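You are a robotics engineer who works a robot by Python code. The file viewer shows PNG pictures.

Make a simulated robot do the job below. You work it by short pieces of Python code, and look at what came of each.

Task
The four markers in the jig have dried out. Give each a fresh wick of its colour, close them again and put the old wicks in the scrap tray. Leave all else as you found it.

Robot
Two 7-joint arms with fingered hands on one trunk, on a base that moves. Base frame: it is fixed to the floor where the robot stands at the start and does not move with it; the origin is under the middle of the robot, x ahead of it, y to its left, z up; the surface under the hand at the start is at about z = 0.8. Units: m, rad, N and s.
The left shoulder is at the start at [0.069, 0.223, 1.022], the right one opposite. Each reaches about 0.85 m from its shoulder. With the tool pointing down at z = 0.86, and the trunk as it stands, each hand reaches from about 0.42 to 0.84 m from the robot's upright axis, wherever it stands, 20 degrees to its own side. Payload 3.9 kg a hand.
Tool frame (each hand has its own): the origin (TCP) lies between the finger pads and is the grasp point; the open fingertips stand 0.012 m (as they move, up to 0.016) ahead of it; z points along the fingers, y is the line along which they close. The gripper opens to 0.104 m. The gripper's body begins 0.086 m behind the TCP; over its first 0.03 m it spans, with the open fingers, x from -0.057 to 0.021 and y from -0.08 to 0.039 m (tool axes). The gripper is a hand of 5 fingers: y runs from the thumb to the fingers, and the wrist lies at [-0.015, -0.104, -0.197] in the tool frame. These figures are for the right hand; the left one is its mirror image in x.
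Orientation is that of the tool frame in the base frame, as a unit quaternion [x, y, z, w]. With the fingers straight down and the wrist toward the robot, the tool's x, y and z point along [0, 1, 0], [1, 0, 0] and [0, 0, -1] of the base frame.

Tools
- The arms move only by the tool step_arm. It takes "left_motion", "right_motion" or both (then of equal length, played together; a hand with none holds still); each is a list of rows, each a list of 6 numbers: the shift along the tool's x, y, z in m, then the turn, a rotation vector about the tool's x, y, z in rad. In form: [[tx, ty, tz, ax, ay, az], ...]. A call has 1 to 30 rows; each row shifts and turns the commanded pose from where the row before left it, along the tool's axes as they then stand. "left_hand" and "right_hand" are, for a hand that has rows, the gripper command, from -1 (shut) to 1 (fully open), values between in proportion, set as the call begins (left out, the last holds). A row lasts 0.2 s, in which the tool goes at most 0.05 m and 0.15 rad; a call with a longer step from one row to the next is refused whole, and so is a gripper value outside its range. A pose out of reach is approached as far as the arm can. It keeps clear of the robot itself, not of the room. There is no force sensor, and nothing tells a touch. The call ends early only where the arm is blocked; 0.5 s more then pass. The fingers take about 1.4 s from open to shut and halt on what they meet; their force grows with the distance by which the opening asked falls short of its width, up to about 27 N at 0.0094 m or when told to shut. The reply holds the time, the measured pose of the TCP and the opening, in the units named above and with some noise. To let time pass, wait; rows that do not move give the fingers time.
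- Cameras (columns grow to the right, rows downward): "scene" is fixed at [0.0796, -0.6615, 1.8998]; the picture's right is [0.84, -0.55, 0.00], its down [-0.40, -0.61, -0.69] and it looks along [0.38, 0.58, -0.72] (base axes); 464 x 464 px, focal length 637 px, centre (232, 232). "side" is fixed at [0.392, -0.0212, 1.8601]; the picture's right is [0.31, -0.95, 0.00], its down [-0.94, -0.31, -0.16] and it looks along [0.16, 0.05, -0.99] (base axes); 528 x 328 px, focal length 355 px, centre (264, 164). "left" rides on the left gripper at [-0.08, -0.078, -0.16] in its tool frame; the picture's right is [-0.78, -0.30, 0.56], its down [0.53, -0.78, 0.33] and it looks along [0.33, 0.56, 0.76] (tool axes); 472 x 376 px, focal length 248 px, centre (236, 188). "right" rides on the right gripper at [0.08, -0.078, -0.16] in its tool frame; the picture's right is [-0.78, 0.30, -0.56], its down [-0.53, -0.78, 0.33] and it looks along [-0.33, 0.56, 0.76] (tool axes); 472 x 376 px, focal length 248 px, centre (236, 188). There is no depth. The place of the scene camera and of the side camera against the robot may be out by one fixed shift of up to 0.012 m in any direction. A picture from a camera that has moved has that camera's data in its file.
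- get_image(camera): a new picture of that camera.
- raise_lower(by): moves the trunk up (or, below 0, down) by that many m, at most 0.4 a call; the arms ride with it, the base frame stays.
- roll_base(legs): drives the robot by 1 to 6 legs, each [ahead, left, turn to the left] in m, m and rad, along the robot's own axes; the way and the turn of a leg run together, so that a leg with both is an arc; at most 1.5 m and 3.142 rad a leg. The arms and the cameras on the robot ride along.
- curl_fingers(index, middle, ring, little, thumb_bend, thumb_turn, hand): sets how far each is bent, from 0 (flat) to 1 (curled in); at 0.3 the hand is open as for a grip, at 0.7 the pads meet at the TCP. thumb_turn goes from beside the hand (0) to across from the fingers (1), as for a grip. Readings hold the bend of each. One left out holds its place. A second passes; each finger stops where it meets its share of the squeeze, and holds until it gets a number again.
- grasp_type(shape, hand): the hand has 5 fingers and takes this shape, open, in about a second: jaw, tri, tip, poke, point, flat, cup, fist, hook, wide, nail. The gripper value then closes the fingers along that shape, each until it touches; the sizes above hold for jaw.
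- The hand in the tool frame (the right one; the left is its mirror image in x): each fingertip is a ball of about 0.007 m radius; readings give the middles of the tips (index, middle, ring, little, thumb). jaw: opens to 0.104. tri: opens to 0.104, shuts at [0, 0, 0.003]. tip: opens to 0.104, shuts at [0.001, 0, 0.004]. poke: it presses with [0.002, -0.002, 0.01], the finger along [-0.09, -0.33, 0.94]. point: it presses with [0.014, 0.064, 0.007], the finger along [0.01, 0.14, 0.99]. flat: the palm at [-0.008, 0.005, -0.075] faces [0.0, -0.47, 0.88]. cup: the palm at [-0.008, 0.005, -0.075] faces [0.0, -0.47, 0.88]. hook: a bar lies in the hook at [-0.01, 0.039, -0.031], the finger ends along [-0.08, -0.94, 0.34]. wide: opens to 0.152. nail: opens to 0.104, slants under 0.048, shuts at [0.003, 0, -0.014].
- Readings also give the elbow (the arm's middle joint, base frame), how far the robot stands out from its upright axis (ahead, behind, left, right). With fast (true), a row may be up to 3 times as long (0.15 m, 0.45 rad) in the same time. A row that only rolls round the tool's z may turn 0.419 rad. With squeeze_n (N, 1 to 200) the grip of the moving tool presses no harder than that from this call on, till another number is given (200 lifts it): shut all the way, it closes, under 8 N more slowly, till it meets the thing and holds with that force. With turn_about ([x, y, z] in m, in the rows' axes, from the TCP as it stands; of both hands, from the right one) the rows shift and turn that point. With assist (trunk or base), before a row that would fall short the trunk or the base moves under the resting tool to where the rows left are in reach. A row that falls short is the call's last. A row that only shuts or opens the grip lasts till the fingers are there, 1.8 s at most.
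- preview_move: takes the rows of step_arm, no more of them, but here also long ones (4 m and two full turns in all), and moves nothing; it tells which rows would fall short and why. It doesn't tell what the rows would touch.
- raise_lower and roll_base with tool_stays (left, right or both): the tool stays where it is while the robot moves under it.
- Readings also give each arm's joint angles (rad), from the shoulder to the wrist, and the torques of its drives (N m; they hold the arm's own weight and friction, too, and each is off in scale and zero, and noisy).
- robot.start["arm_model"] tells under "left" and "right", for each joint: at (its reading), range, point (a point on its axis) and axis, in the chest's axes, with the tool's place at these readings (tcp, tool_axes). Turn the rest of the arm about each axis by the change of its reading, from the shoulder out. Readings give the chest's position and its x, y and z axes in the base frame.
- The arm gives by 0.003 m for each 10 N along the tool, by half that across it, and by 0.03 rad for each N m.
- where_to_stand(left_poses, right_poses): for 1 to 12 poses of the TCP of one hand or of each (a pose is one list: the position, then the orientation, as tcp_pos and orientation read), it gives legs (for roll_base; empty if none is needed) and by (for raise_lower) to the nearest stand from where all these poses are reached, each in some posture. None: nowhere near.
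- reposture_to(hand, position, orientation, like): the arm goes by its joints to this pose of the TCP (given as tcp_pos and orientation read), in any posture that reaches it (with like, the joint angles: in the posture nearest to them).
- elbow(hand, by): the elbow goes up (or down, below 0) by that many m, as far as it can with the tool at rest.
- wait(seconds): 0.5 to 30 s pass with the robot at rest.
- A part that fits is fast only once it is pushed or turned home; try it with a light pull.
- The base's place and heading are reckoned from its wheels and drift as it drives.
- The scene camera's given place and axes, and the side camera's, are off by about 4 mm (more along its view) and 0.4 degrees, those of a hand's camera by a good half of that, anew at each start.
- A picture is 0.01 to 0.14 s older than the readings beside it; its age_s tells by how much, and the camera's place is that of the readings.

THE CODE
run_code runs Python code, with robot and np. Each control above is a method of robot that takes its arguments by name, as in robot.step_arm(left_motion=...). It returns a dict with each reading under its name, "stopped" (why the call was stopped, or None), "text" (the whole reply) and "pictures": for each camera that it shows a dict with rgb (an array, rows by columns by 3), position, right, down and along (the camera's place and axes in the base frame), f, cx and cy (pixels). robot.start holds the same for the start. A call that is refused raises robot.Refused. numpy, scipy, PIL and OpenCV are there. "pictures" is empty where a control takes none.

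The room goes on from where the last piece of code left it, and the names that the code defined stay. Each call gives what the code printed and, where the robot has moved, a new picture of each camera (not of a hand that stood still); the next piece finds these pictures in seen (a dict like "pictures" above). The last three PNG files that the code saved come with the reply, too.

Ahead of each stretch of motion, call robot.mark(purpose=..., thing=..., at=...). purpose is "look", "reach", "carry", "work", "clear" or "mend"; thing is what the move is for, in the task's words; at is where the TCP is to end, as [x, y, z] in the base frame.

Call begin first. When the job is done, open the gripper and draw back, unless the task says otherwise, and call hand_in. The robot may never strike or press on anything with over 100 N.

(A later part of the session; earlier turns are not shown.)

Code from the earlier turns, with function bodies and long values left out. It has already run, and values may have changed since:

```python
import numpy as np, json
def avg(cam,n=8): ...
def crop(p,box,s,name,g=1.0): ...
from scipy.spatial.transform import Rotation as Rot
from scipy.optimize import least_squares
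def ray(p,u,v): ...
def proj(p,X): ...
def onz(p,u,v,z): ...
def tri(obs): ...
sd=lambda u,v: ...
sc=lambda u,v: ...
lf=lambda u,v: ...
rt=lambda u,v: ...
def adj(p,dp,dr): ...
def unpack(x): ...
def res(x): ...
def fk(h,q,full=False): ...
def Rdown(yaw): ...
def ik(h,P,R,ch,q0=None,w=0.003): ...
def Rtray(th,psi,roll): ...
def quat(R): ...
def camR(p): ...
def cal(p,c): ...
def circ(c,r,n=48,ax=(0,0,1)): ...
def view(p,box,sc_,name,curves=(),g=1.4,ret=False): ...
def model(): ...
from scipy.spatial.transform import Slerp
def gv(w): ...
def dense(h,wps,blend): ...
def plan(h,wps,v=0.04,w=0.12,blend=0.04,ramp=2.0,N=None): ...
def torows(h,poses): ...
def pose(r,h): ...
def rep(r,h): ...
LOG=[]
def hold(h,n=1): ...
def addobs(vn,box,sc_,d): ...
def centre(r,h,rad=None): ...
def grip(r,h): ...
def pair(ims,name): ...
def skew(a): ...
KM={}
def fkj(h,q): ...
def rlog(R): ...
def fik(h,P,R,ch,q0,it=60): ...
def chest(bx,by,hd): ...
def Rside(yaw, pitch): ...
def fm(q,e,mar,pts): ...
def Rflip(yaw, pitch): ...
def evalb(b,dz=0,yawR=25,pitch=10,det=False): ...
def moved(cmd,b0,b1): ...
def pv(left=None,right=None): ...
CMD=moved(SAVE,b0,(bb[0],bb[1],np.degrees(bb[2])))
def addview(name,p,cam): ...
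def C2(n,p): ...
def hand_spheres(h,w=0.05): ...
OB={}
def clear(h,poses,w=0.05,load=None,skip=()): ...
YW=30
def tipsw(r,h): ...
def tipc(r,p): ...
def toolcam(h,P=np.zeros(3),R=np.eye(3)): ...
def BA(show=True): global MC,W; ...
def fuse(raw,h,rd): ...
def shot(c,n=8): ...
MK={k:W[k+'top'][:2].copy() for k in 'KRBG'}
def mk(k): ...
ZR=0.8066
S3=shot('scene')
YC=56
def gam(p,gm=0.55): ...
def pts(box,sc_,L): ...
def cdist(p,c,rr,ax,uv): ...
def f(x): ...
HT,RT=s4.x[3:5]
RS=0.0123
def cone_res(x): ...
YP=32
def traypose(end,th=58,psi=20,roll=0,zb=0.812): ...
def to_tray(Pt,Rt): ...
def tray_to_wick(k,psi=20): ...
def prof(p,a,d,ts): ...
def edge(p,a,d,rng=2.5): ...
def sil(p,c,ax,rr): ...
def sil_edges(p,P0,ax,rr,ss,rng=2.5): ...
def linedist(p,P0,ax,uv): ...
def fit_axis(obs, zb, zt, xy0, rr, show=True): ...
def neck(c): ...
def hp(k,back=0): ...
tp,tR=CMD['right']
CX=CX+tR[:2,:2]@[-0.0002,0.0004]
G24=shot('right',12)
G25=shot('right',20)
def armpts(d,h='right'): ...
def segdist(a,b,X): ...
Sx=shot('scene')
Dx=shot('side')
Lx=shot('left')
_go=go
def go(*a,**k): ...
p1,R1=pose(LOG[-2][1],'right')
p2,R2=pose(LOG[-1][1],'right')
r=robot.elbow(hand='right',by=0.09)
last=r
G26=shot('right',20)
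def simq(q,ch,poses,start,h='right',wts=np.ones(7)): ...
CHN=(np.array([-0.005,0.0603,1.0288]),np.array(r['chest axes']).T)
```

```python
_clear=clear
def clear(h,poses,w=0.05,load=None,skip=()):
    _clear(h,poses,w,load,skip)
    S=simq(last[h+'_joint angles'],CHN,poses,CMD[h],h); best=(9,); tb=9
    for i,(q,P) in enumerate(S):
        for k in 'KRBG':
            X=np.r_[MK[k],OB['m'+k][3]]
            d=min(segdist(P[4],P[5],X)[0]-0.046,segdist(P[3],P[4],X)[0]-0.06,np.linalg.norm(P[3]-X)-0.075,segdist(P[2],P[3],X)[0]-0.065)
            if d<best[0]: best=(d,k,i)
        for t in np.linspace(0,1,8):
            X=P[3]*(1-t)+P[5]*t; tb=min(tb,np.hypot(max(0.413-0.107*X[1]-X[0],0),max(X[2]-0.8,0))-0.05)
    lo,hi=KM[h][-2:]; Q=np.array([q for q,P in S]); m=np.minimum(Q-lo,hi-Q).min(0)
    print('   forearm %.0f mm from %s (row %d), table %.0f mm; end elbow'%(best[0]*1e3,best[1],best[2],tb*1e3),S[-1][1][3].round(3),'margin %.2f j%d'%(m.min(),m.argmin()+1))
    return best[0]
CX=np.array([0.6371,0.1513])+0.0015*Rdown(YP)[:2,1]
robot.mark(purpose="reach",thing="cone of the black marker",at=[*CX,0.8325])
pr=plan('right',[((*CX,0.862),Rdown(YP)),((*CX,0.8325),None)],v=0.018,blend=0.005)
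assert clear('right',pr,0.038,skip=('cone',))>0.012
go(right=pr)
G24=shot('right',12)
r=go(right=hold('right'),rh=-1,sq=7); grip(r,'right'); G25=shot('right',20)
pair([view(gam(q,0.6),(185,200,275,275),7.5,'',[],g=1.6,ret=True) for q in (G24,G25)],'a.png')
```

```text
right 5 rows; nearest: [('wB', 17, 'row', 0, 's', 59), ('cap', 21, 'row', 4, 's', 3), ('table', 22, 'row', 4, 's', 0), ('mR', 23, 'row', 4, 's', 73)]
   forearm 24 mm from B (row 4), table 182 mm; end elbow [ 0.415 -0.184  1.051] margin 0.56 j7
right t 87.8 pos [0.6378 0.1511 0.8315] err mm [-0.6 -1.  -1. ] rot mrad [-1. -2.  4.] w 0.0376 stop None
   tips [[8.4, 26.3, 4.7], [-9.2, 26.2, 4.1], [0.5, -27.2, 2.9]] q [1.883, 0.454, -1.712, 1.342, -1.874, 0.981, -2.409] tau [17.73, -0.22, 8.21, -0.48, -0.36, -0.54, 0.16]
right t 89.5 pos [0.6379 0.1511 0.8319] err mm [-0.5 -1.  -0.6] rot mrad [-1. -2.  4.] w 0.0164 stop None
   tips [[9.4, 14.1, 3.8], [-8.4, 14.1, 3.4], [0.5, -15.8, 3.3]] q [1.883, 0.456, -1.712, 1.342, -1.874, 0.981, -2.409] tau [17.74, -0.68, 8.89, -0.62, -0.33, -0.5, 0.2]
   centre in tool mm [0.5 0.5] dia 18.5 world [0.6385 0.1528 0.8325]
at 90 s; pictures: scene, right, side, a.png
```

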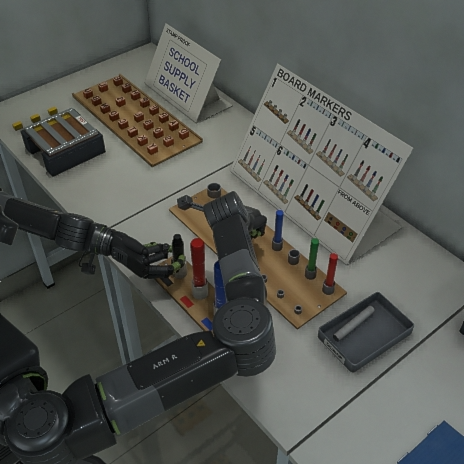

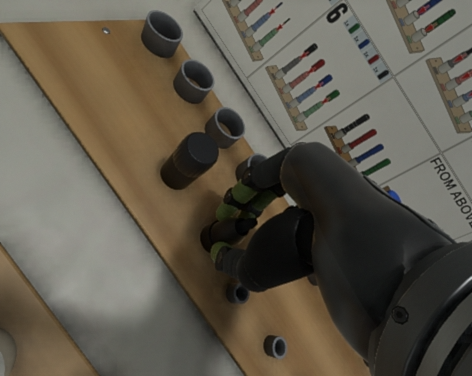

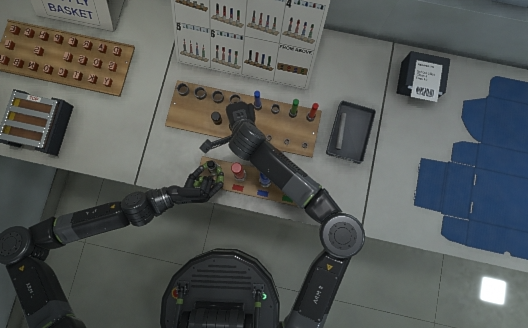

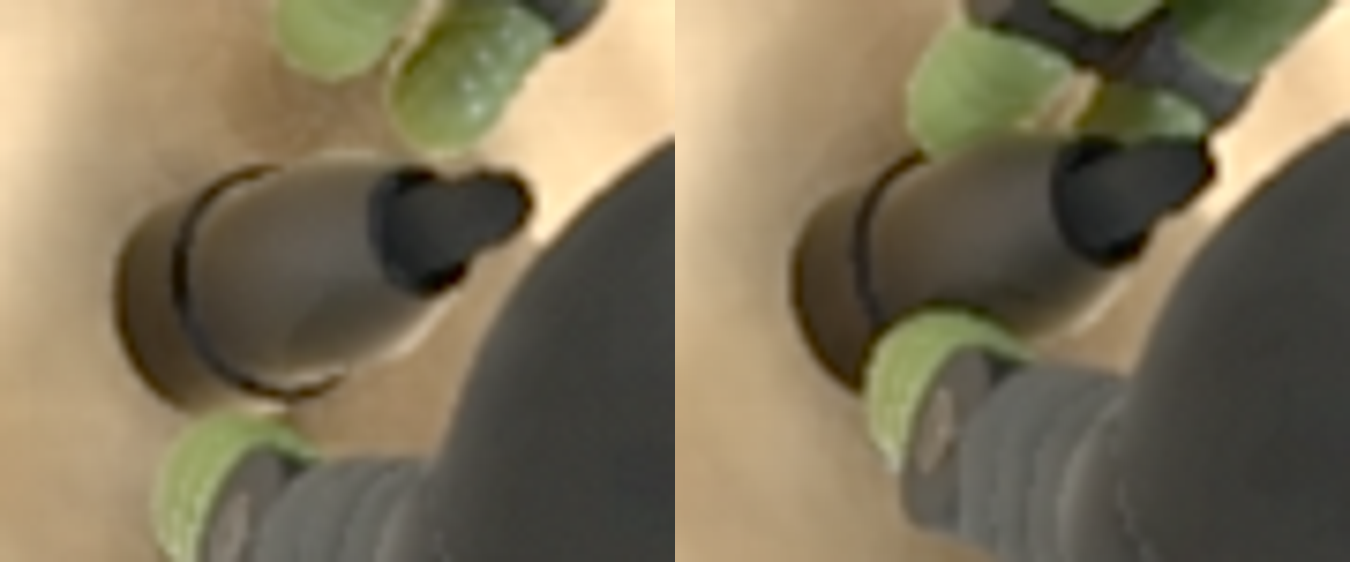

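```python
OB.pop('cone')
NX=np.array([0.4897,0.1695])
robot.mark(purpose="carry",thing="cone of the black marker",at=[*NX,0.931])
pr=plan('right',[((*CX,0.975),None),((*NX,0.982),Rdown(YC)),((*NX,0.962),None)],blend=[0.06,0.01])
assert clear('right',pr,0.022,load=(0.026,0.0123))>0.012
r=go(right=pr); grip(r,'right'); rep(r,'left')
G27=shot('right',40); S27=shot('scene',12)
view(gam(G27,0.6),(170,205,265,280),12,'a.png',[],g=1.6)
view(gam(S27,0.6),(158,210,195,265),17,'b.png',[],g=1.5)
view(gam(G24,0.6),(170,205,265,280),12,'c.png',[],g=1.6)
```

```text
right 10 rows; nearest: [('mK', 3, 'row', 9, 's', 91), ('table', 5, 'row', 0, 's', 91), ('wB', 18, 'row', 0, 's', 59), ('cap', 21, 'row', 0, 's', 3)]
   forearm 32 mm from B (row 0), table 191 mm; end elbow [ 0.397 -0.222  1.11 ] margin 0.39 j7
right t 91.9 pos [0.4893 0.1706 0.9624] err mm [-0.4  1.1  0.4] rot mrad [0. 0. 1.] w 0.0153 stop None
   tips [[9.4, 14.1, 3.8], [-8.9, 12.9, 4.5], [0.5, -15.8, 3.3]] q [2.084, 0.553, -1.534, 1.738, -1.604, 1.155, -2.59] tau [14.66, -1.21, 8.88, -1.7, -0.19, -0.57, 0.2]
   centre in tool mm [1.1 0.3] dia 18.2 world [0.4889 0.1704 0.962 ]
left t 91.9 pos [0.4884 0.1695 0.8689] err mm [ 1.3  0.  -1.6] rot mrad [-6.  4.  2.] w 0.0201 stop None
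   tips [[-7.7, 16.6, 3.4], [9.2, 17.0, 3.9], [1.0, -18.0, 3.4]] q [1.398, 0.764, -1.464, 2.032, 0.447, -0.168, -0.639] tau [13.01, 3.2, 6.78, 1.93, -0.11, 0.29, -0.04]
at 92 s; pictures: scene, right, side, a.png, b.png, c.png
```

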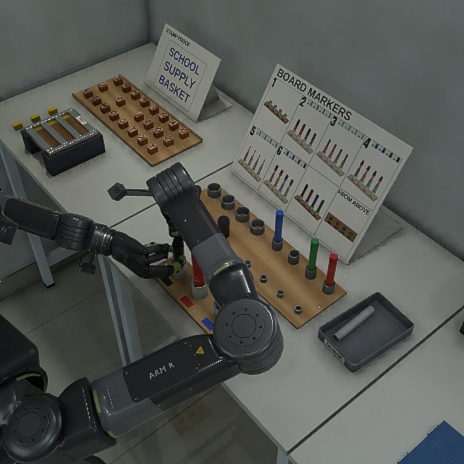

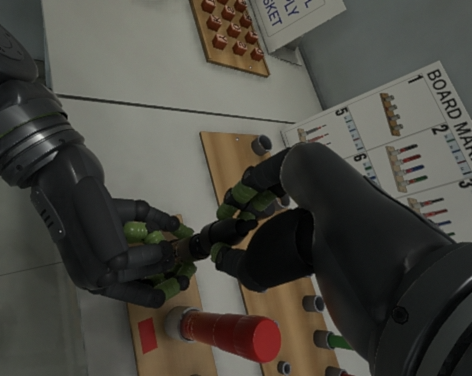

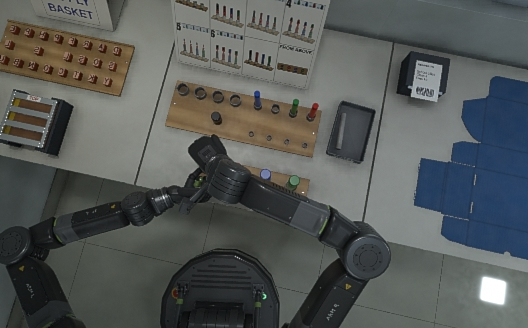

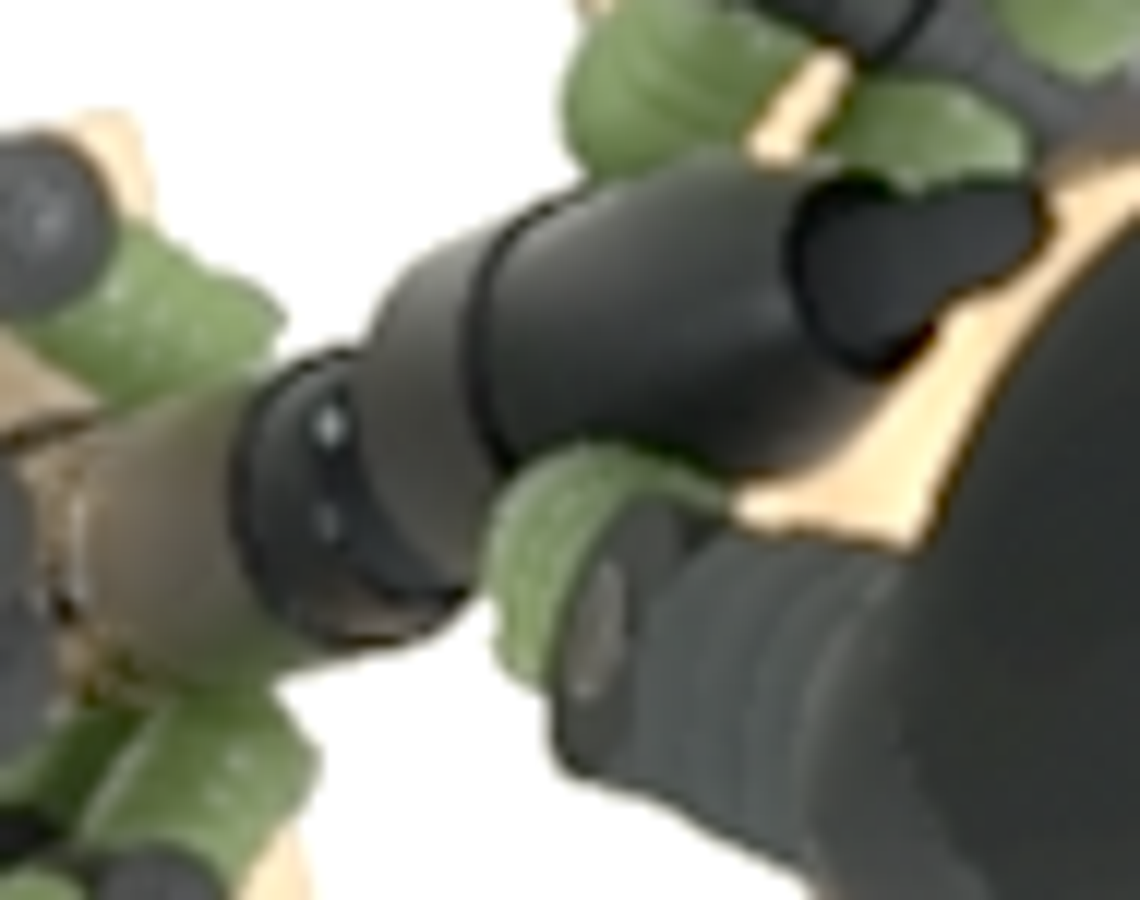

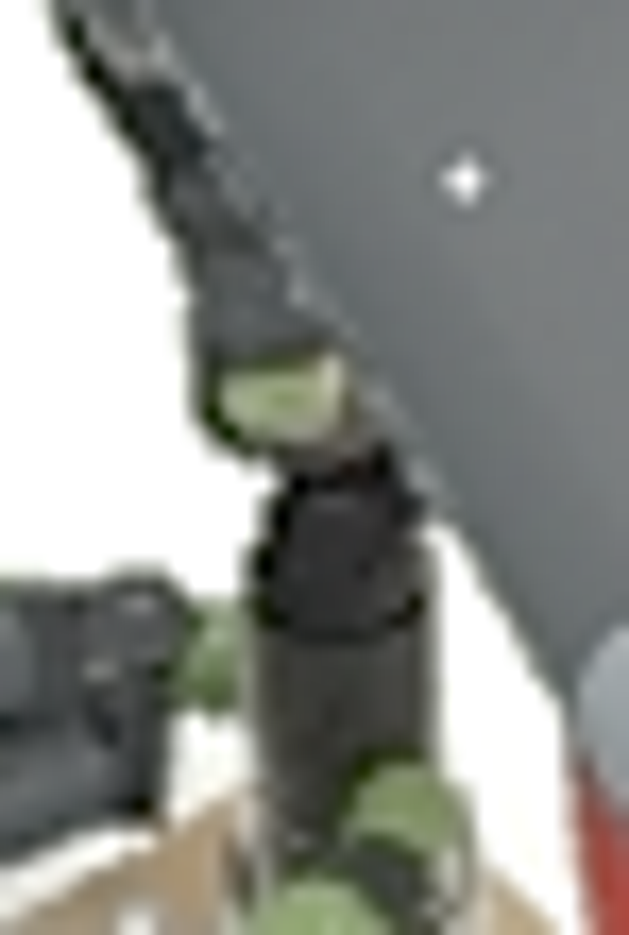

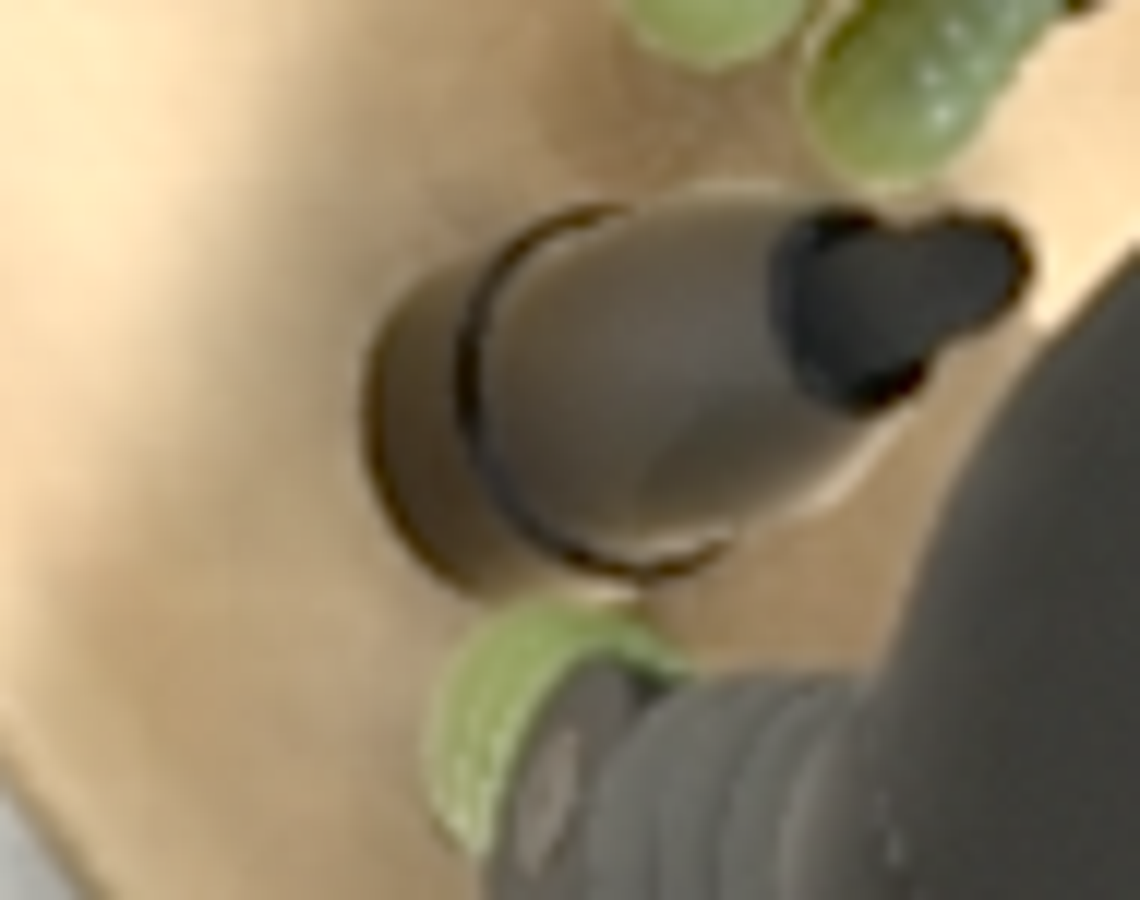

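```python
def fitc(p,z,rr,uv,free_r=False,xy0=None):
    c0=onz(p,*uv.mean(0),z)[:2] if xy0 is None else xy0
    best=None
    for d in ([0,0],[-0.006,0.004]):
        s_=least_squares(lambda x:cdist(p,np.r_[x[:2],z],x[2] if free_r else rr,(0,0,1),uv),np.r_[c0+d,rr],x_scale=0.001)
        if best is None or s_.cost<best.cost: best=s_
    return best.x[:2],(best.x[2] if free_r else rr),np.abs(best.fun).max()
Pq=lambda L:pts((170,205),12,L)
T=G24['tool']; zb=0.0255
ref=[fitc(T,zb,RS,Pq([(362,420),(375,345),(410,290),(385,510),(430,570),(470,595)]),True),
fitc(T,zb-0.0125,RS,Pq([(452,380),(470,295),(520,235),(590,202),(475,490),(540,555),(640,583),(700,562)]),True),
fitc(T,zb-0.043,0.006,Pq([(770,290),(790,235),(830,208),(790,360),(855,412),(900,400)]),True)]
print(ref)
T=G27['tool']
cur=[fitc(T,zb,ref[0][1],Pq([(355,405),(368,340),(400,282),(372,480),(410,545),(450,575)])),
fitc(T,zb-0.0125,ref[1][1],Pq([(460,350),(478,270),(520,218),(570,190),(478,440)])),
fitc(T,zb-0.043,ref[2][1],Pq([(785,260),(800,200),(845,172),(810,330),(870,378),(915,355)]))]
print(cur); print([(a[0]-b[0])*1e3 for a,b in zip(cur,ref)])
print(fitc(T,0.962-0.905,RS,Pq([(226,490),(240,415),(290,365),(340,348),(245,570),(290,625),(370,648),(430,630)]),True))
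```

```text
[(array([ 0.0002, -0.001 ]), np.float64(0.012732962808274208), np.float64(0.04972973898204112)), (array([-0.0001, -0.0007]), np.float64(0.012807715253653597), np.float64(0.413772019901418)), (array([ 0.0012, -0.002 ]), np.float64(0.006117674620490826), np.float64(0.17109034595823192))]
[(array([ 0.0009, -0.0005]), np.float64(0.012732962808274208), np.float64(0.10370886054700137)), (array([-0.0001,  0.001 ]), np.float64(0.012807715253653597), np.float64(0.09387495685185361)), (array([0.0012, 0.0006]), np.float64(0.006117674620490826), np.float64(0.5039508504075791))]
[array([0.7363, 0.5533]), array([-0.0401,  1.7073]), array([0.0145, 2.561 ])]
(array([-0.0024,  0.0002]), np.float64(0.011870387677170578), np.float64(0.25752995762251557))
at 92 s; pictures: none, as the robot has not moved
```

```python
def aligned(bt,upt,Xw,upw):
    tp,tR=CMD['right']; a=tR@(np.array(upt)/np.linalg.norm(upt)); b=np.array(upw)/np.linalg.norm(upw)
    R=Rot.from_rotvec(np.cross(a,b)).as_matrix()@tR
    return lambda z:(np.array(Xw)+b*(z-Xw[2])/b[2]-R@np.array(bt),R)
tp,tR=CMD['right']; Xs=tp+tR@[-0.0025,0.0002,0.057]; print(Xs)
fc=aligned([0.0005,0.0,0.0255],[-0.01,0.035,-1],Xs,[0.012,-0.008,1])
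robot.mark(purpose="work",thing="cone of the black marker, onto the barrel",at=fc(0.905)[0].tolist())
r=go(right=[fc(z) for z in (0.935,0.929,0.921,0.914,0.9095)]); grip(r,'right')
G28=shot('right',30); S28=shot('scene',8)
view(gam(G28,0.6),(170,205,265,280),11,'a.png',[],g=1.6)
view(gam(S28,0.6),(158,210,195,265),15,'b.png',[],g=1.5)
```

```text
[0.4919 0.1683 0.905 ]
right t 93.3 pos [0.4915 0.1677 0.9361] err mm [-0.4  0.5  1.1] rot mrad [-1. -2. -1.] w 0.0151 stop None
   tips [[9.4, 14.1, 3.8], [-9.2, 14.0, 3.4], [0.5, -15.8, 3.3]] q [2.032, 0.593, -1.555, 1.803, -1.689, 1.087, -2.55] tau [14.67, -1.02, 8.39, -0.74, -0.27, -0.52, 0.13]
   centre in tool mm [0.2 0.6] dia 18.8 world [0.4921 0.1677 0.935 ]
at 93 s; pictures: scene, right, side, a.png, b.png
```

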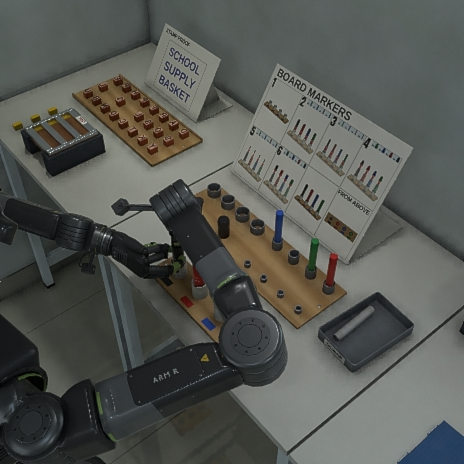

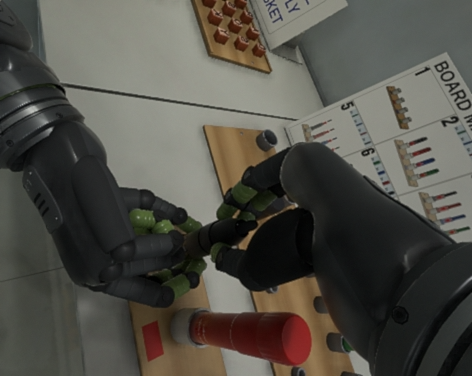

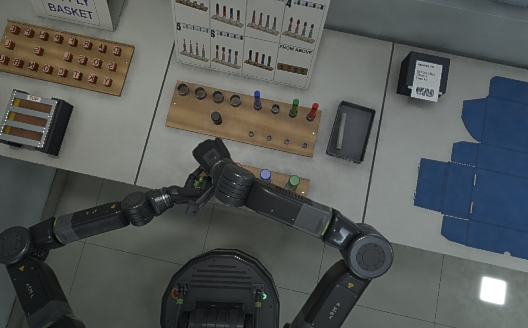

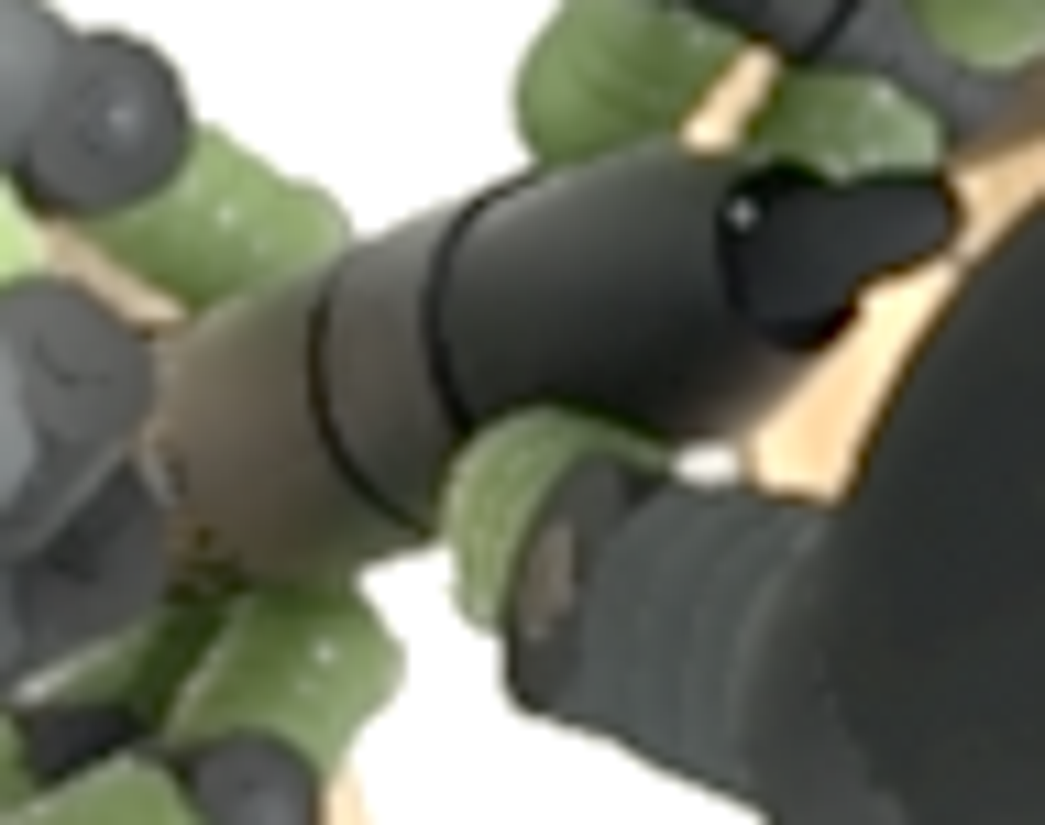

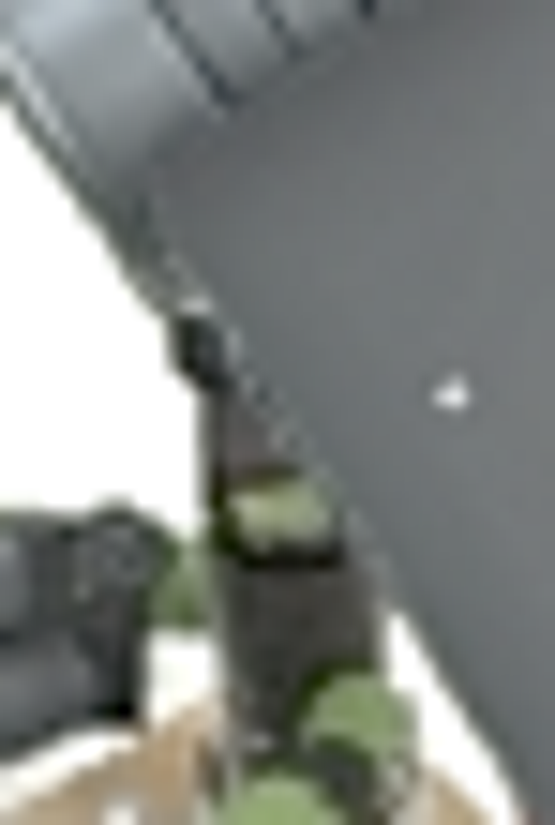

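```python
r=go(right=[fc(z) for z in (0.9075,0.9045,0.9015,0.899)],sq=16); grip(r,'right')
G29=shot('right',30)
view(gam(G29,0.6),(170,205,265,280),11,'a.png',[],g=1.6)
```

```text
right t 94.3 pos [0.4912 0.1687 0.9311] err mm [-0.6  1.5  6.6] rot mrad [ 6. -6.  3.] w 0.0151 stop None
   tips [[9.1, 13.3, 4.3], [-8.6, 13.7, 3.9], [-0.4, -14.5, 2.3]] q [2.019, 0.597, -1.56, 1.808, -1.707, 1.073, -2.545] tau [9.75, -0.68, 4.62, -0.43, 0.04, 0.32, 0.1]
   centre in tool mm [-0.   0.9] dia 16.8 world [0.4924 0.168  0.9245]
at 94 s; pictures: scene, right, side, a.png
```

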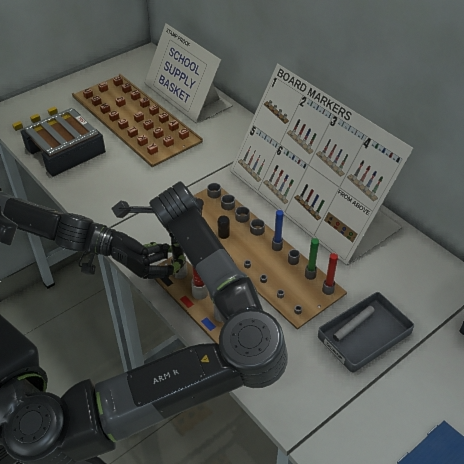

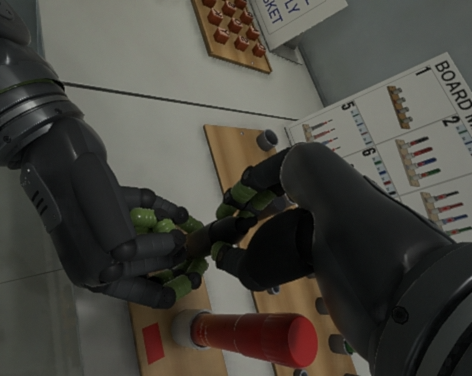

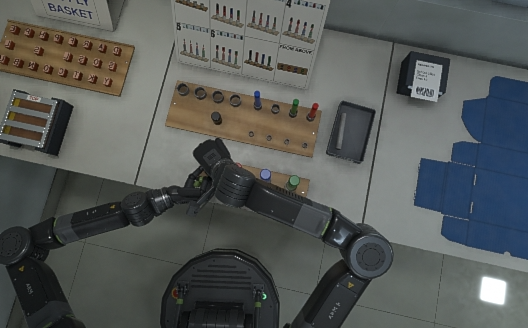

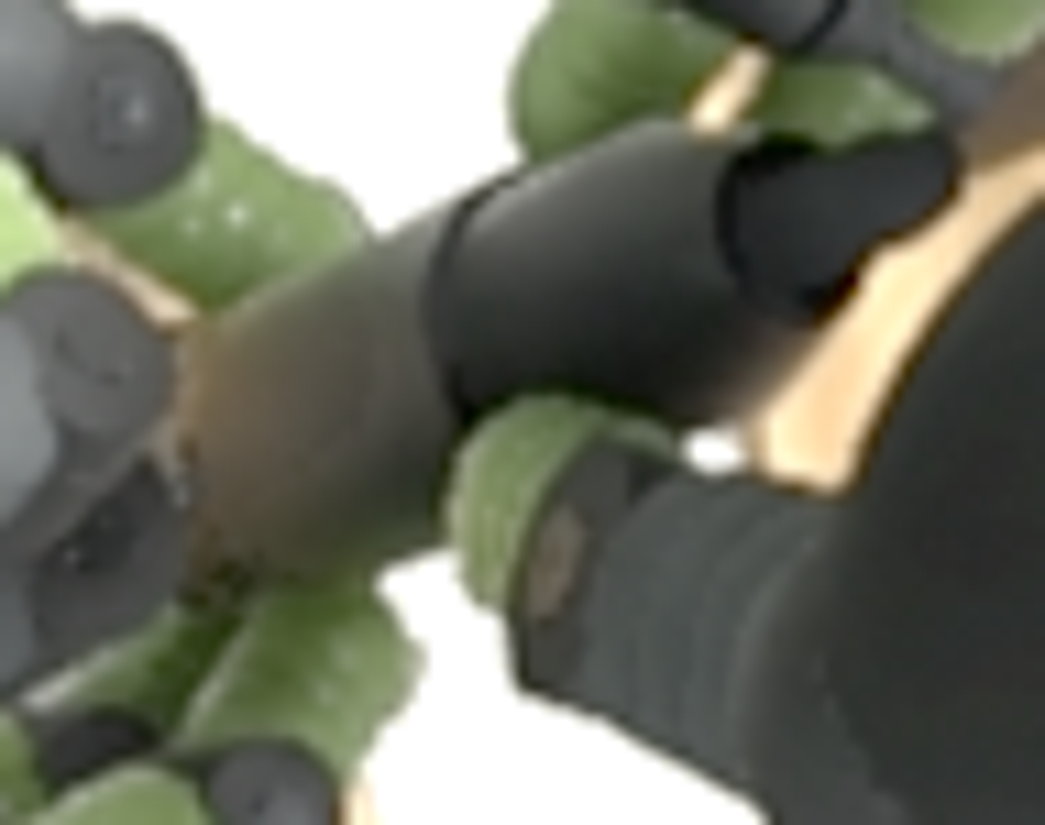

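```python
r=go(right=[fc(z) for z in (0.905,0.909)]); grip(r,'right'); rep(r,'left')
G30=shot('right',30)
view(gam(G30,0.6),(170,205,265,280),11,'a.png',[],g=1.6)
```

```text
right t 95.2 pos [0.4915 0.1678 0.9331] err mm [-0.4  0.6 -1.4] rot mrad [-3. -1. -1.] w 0.0149 stop None
   tips [[9.1, 14.5, 4.7], [-8.6, 13.7, 3.9], [-0.4, -14.5, 2.3]] q [2.026, 0.593, -1.555, 1.803, -1.693, 1.089, -2.55] tau [16.9, -0.95, 9.94, -1.88, -0.34, -0.88, 0.18]
   centre in tool mm [0.8 1.2] dia 17.4 world [0.4919 0.1686 0.9345]
left t 95.2 pos [0.4875 0.1688 0.8717] err mm [ 0.4 -0.7  1.2] rot mrad [-7.  1.  2.] w 0.0206 stop None
   tips [[-8.7, 17.5, 3.8], [9.2, 17.0, 3.9], [0.6, -17.8, 3.1]] q [1.4, 0.764, -1.463, 2.033, 0.447, -0.169, -0.639] tau [11.57, 3.07, 5.54, 1.27, 0.07, 0.05, 0.02]
at 95 s; pictures: scene, right, side, a.png
```

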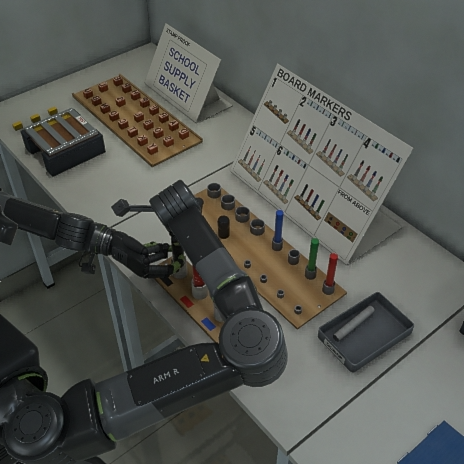

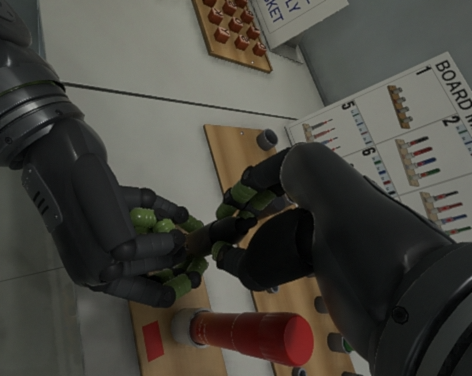

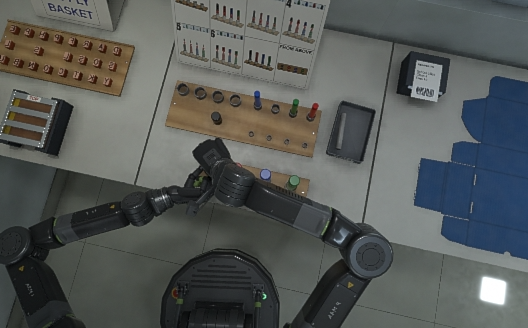

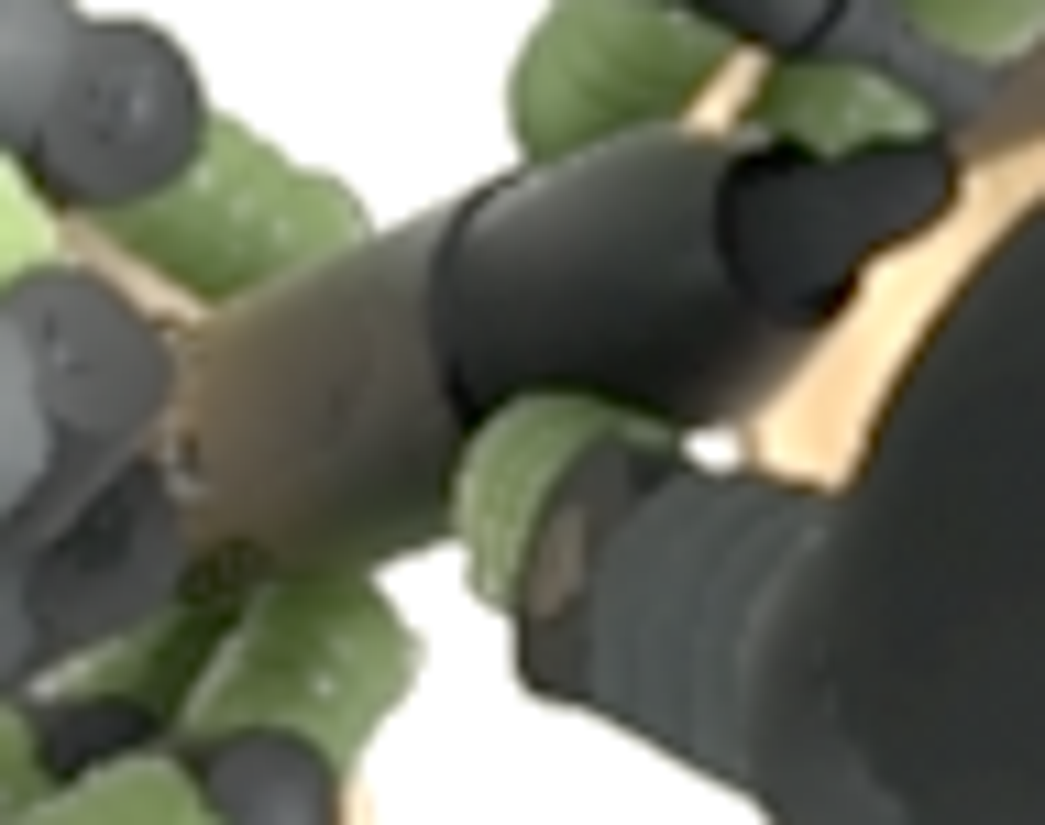

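```python
OB['mK']=(*Xs[:2],0.008,0.963)
KX=np.array([0.6380,0.2137])+0.0005*Rdown(YW)[:2,1]
robot.mark(purpose="reach",thing="cap of the black marker",at=[*KX,0.846])
a=[fc(0.906)]; sv=CMD['right']; CMD['right']=list(a[0])
pr=a+plan('right',[((*a[0][0][:2],1.015),None),((*KX,0.99),Rdown(YW)),((*KX,0.878),None)],blend=[0.035,0.06]); CMD['right']=sv
assert clear('right',pr,0.046)>0.012
go(right=pr[:1],rh=gv(0.046),quiet=True)
r=go(right=pr[1:])
G31=shot('right',20); S31=shot('scene',8)
view(gam(G31,0.6),(170,200,270,290),10,'a.png',[circ([0.638,0.2137,z],rr) for z,rr in [(ZR,0.0132),(0.860,0.012)]],g=1.6)
pair([view(gam(q,0.7),(158,215,195,275),14,'',[],g=1.7,ret=True) for q in (S3,S31)],'b.png')
```

```text
right 12 rows; nearest: [('mK', 10, 'row', 0, 's', 39), ('cap', 14, 'row', 11, 's', 20), ('mR', 19, 'row', 0, 's', 27), ('L3', 43, 'row', 11, 's', 10)]
   forearm 53 mm from G (row 11), table 223 mm; end elbow [ 0.414 -0.12   1.073] margin 0.36 j7
right t 98.7 pos [0.639  0.2135 0.8797] err mm [ 0.6 -0.5  1.7] rot mrad [-1. -2. -0.] w 0.0455 stop None
   tips [[8.7, 30.1, 3.9], [-9.2, 30.7, 4.0], [0.9, -31.3, 2.6]] q [1.958, 0.258, -1.691, 1.154, -1.81, 1.065, -2.393] tau [18.11, 0.02, 7.43, -0.63, -0.41, -0.59, 0.15]
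at 99 s; pictures: scene, right, side, a.png, b.png
```

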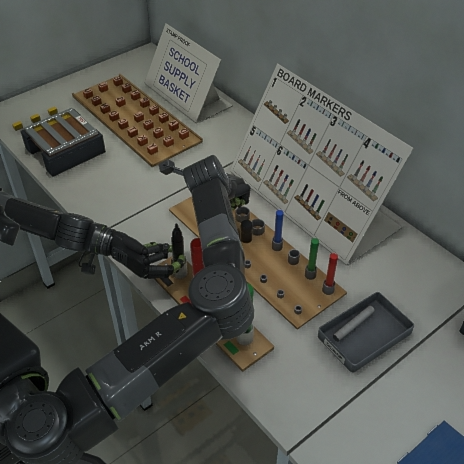

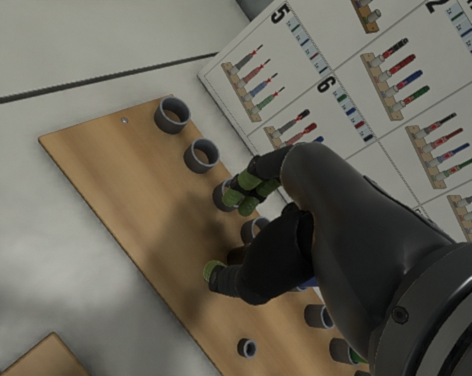

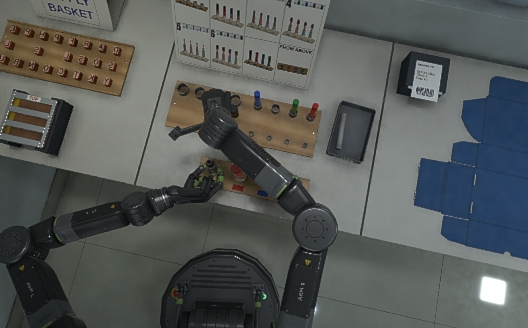

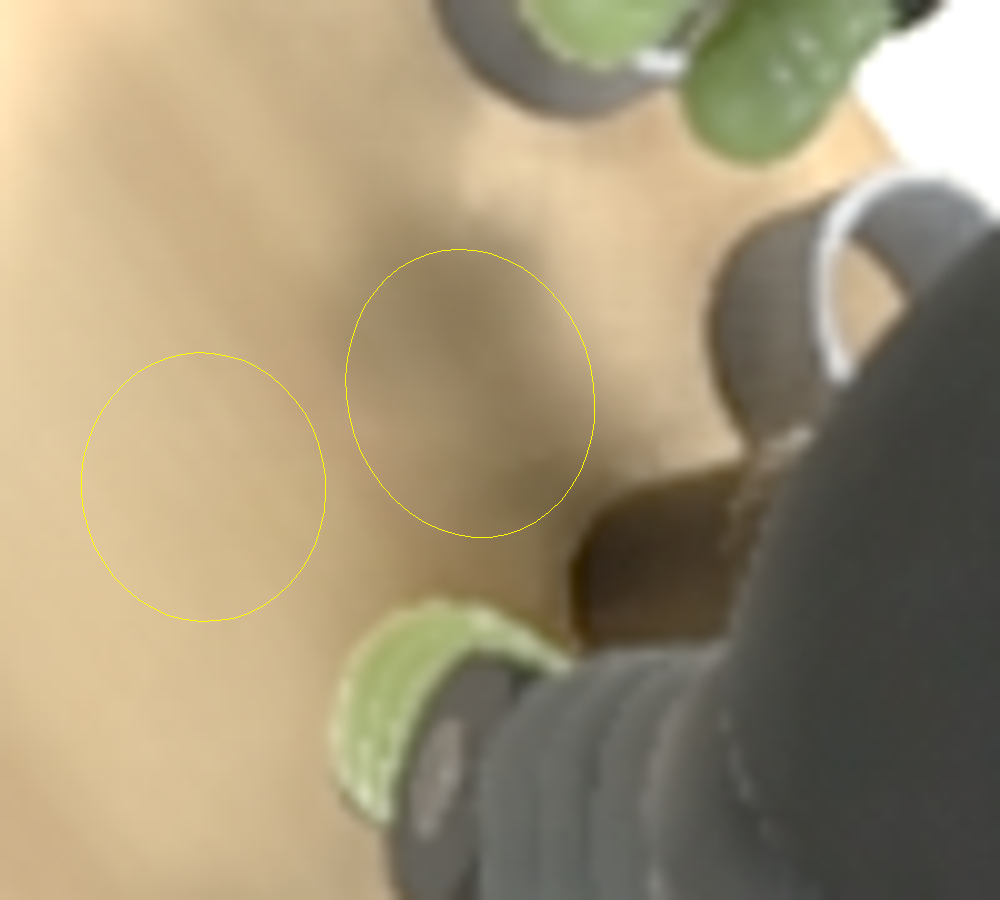

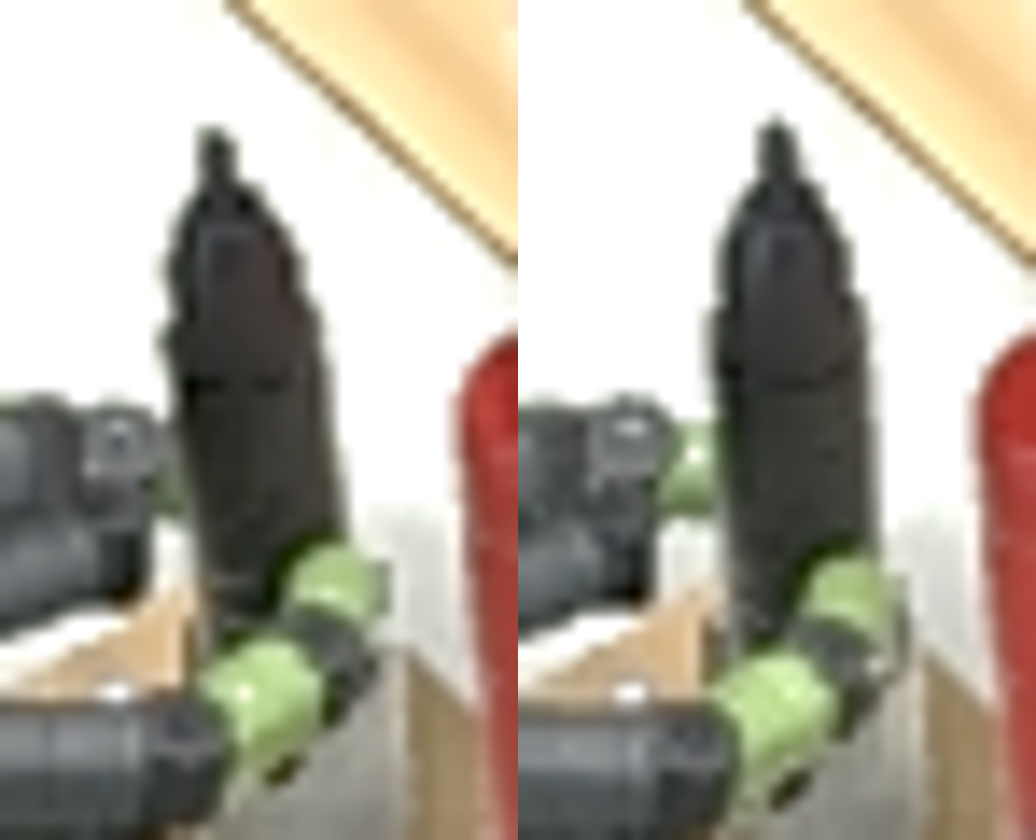

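```python
S31=shot('scene',16); D31=shot('side',8)
pair([view(gam(q,0.7),(195,180,285,270),7.5,'',[],g=1.6,ret=True) for q in (S28,S31)],'a.png')
view(gam(G31,0.6),(200,190,320,310),8,'b.png',[],g=1.7)
L31=shot('left',16); view(gam(L31,0.6),(220,230,400,376),6,'c.png',[],g=1.6)
print(np.array([p for p,R in pr]))
```

```text
[[0.4919 0.1672 0.9315]
 [0.4919 0.1672 0.9405]
 [0.4919 0.1672 0.9677]
 [0.4991 0.1695 1.0038]
 [0.5242 0.1775 1.0095]
 [0.56   0.1889 1.0034]
 [0.5954 0.2002 0.9968]
 [0.6203 0.2082 0.9835]
 [0.6368 0.2134 0.952 ]
 [0.6384 0.214  0.9142]
 [0.6384 0.214  0.887 ]
 [0.6384 0.214  0.878 ]]
at 99 s; pictures: a.png, b.png, c.png
```

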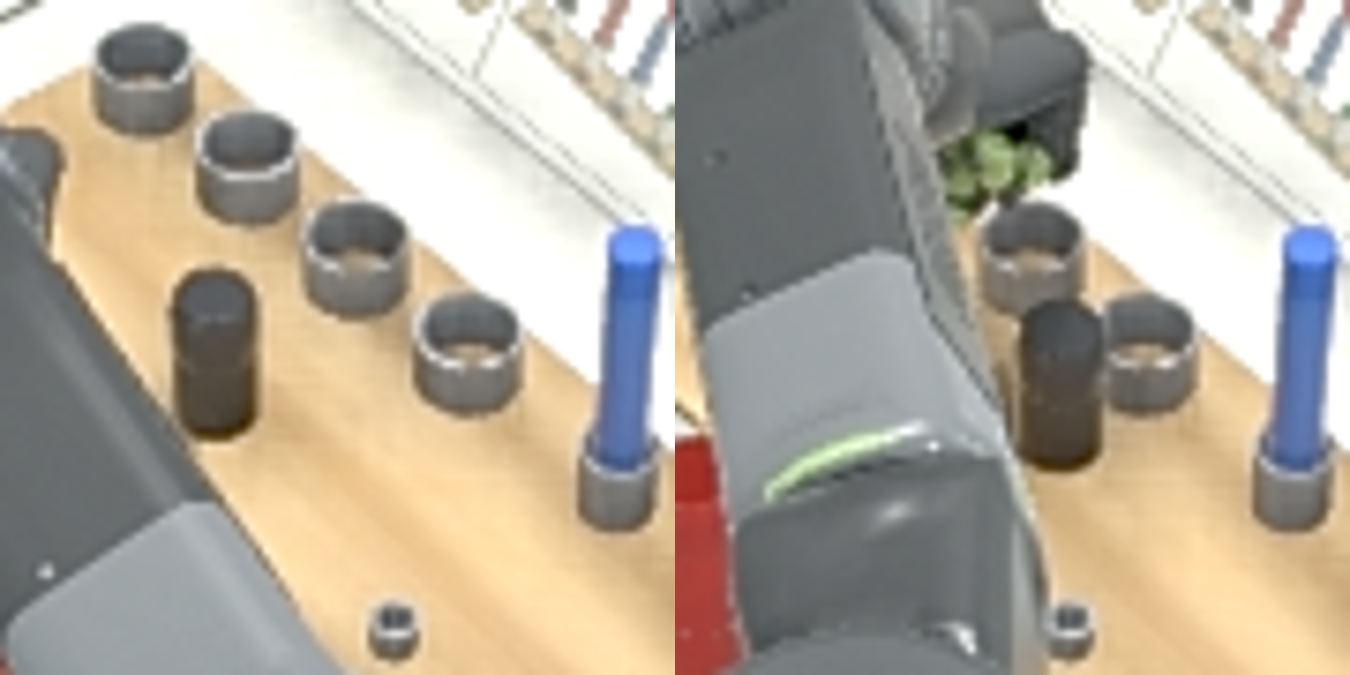

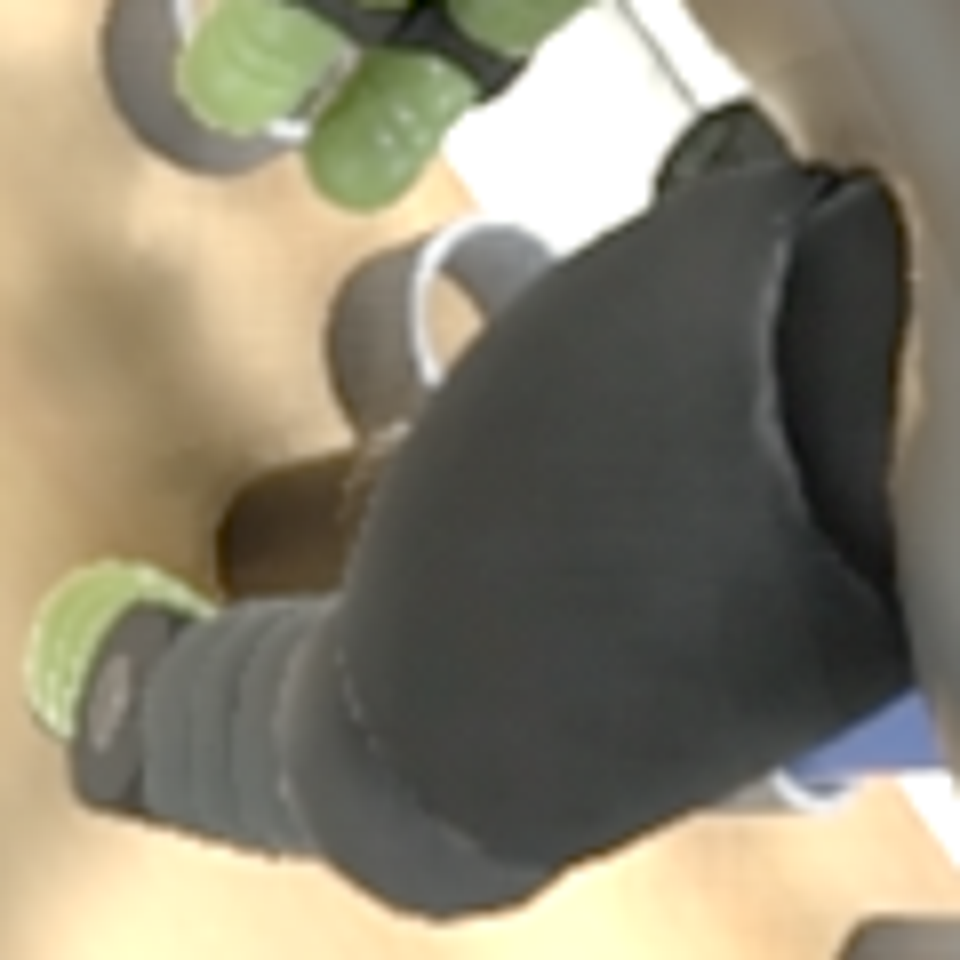

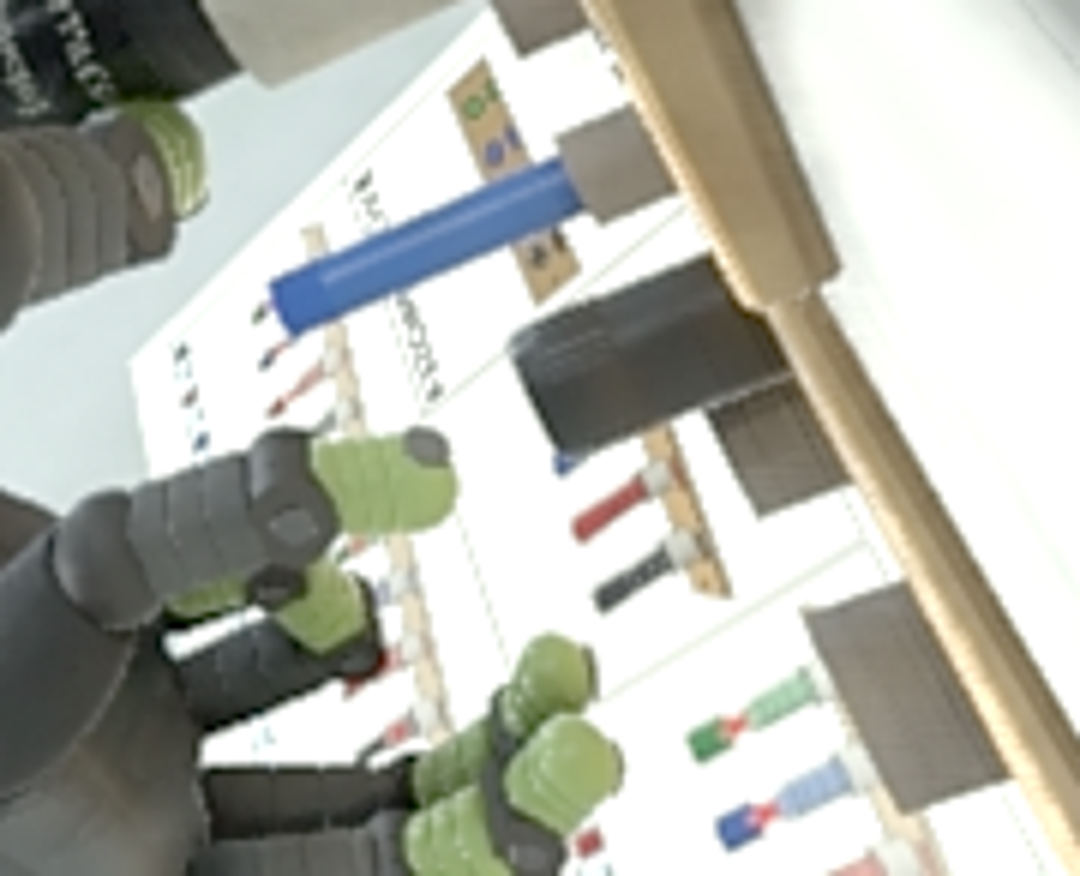

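```python
d_=onz(S31,246.5,223.6,0.86)-onz(S31,223.5,219.5,0.86); print('scene',np.array([0.638,0.2137])+d_[:2])
print('tri',tri([(S31,246.5,223.6),(L31,220+535/6,230+398/6)]))
print('hand',fitc(G31,ZR,0.0132,pts((200,190),8,[(217,545),(226,505),(250,478),(222,585)]),xy0=np.array([0.678,0.178])))
KC=np.array([0.638,0.2137])+d_[:2]; OB['cap']=(*KC,0.0137,0.860)
for y in (30,45,55):
    KX=KC+0.0005*Rdown(y)[:2,1]
    pr=plan('right',[((*(0.4*KX+0.6*CMD['right'][0][:2]),0.89),None),((*KX,0.89),Rdown(y)),((*KX,0.846),None)],blend=0.01,v=0.025); clear('right',pr,0.044,skip=('cap',))
```

```text
scene [0.6744 0.1737]
tri (array([0.6718, 0.1735, 0.8596]), [array([0.1, 0.4]), array([-0.2,  0.8])])
hand (array([0.6772, 0.1727]), 0.0132, np.float64(0.18910798323315306))
right 6 rows; nearest: [('L4', 5, 'row', 5, 's', 10), ('wB', 14, 'row', 3, 's', 56), ('L3', 24, 'row', 5, 's', 0), ('table', 35, 'row', 5, 's', 0)]
   forearm 31 mm from G (row 5), table 201 mm; end elbow [ 0.417 -0.14   1.055] margin 0.45 j7
right 7 rows; nearest: [('L4', 5, 'row', 6, 's', 10), ('wB', 15, 'row', 5, 's', 50), ('L3', 21, 'row', 6, 's', 0), ('table', 35, 'row', 6, 's', 0)]
   forearm 22 mm from G (row 6), table 193 mm; end elbow [ 0.418 -0.145  1.042] margin 0.05 j7
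right 9 rows; nearest: [('L4', 5, 'row', 8, 's', 10), ('wB', 16, 'row', 7, 's', 50), ('L3', 21, 'row', 8, 's', 0), ('table', 35, 'row', 8, 's', 0)]
   forearm 12 mm from G (row 8), table 180 mm; end elbow [ 0.419 -0.14   1.03 ] margin 0.00 j7
at 99 s; pictures: none, as the robot has not moved
```

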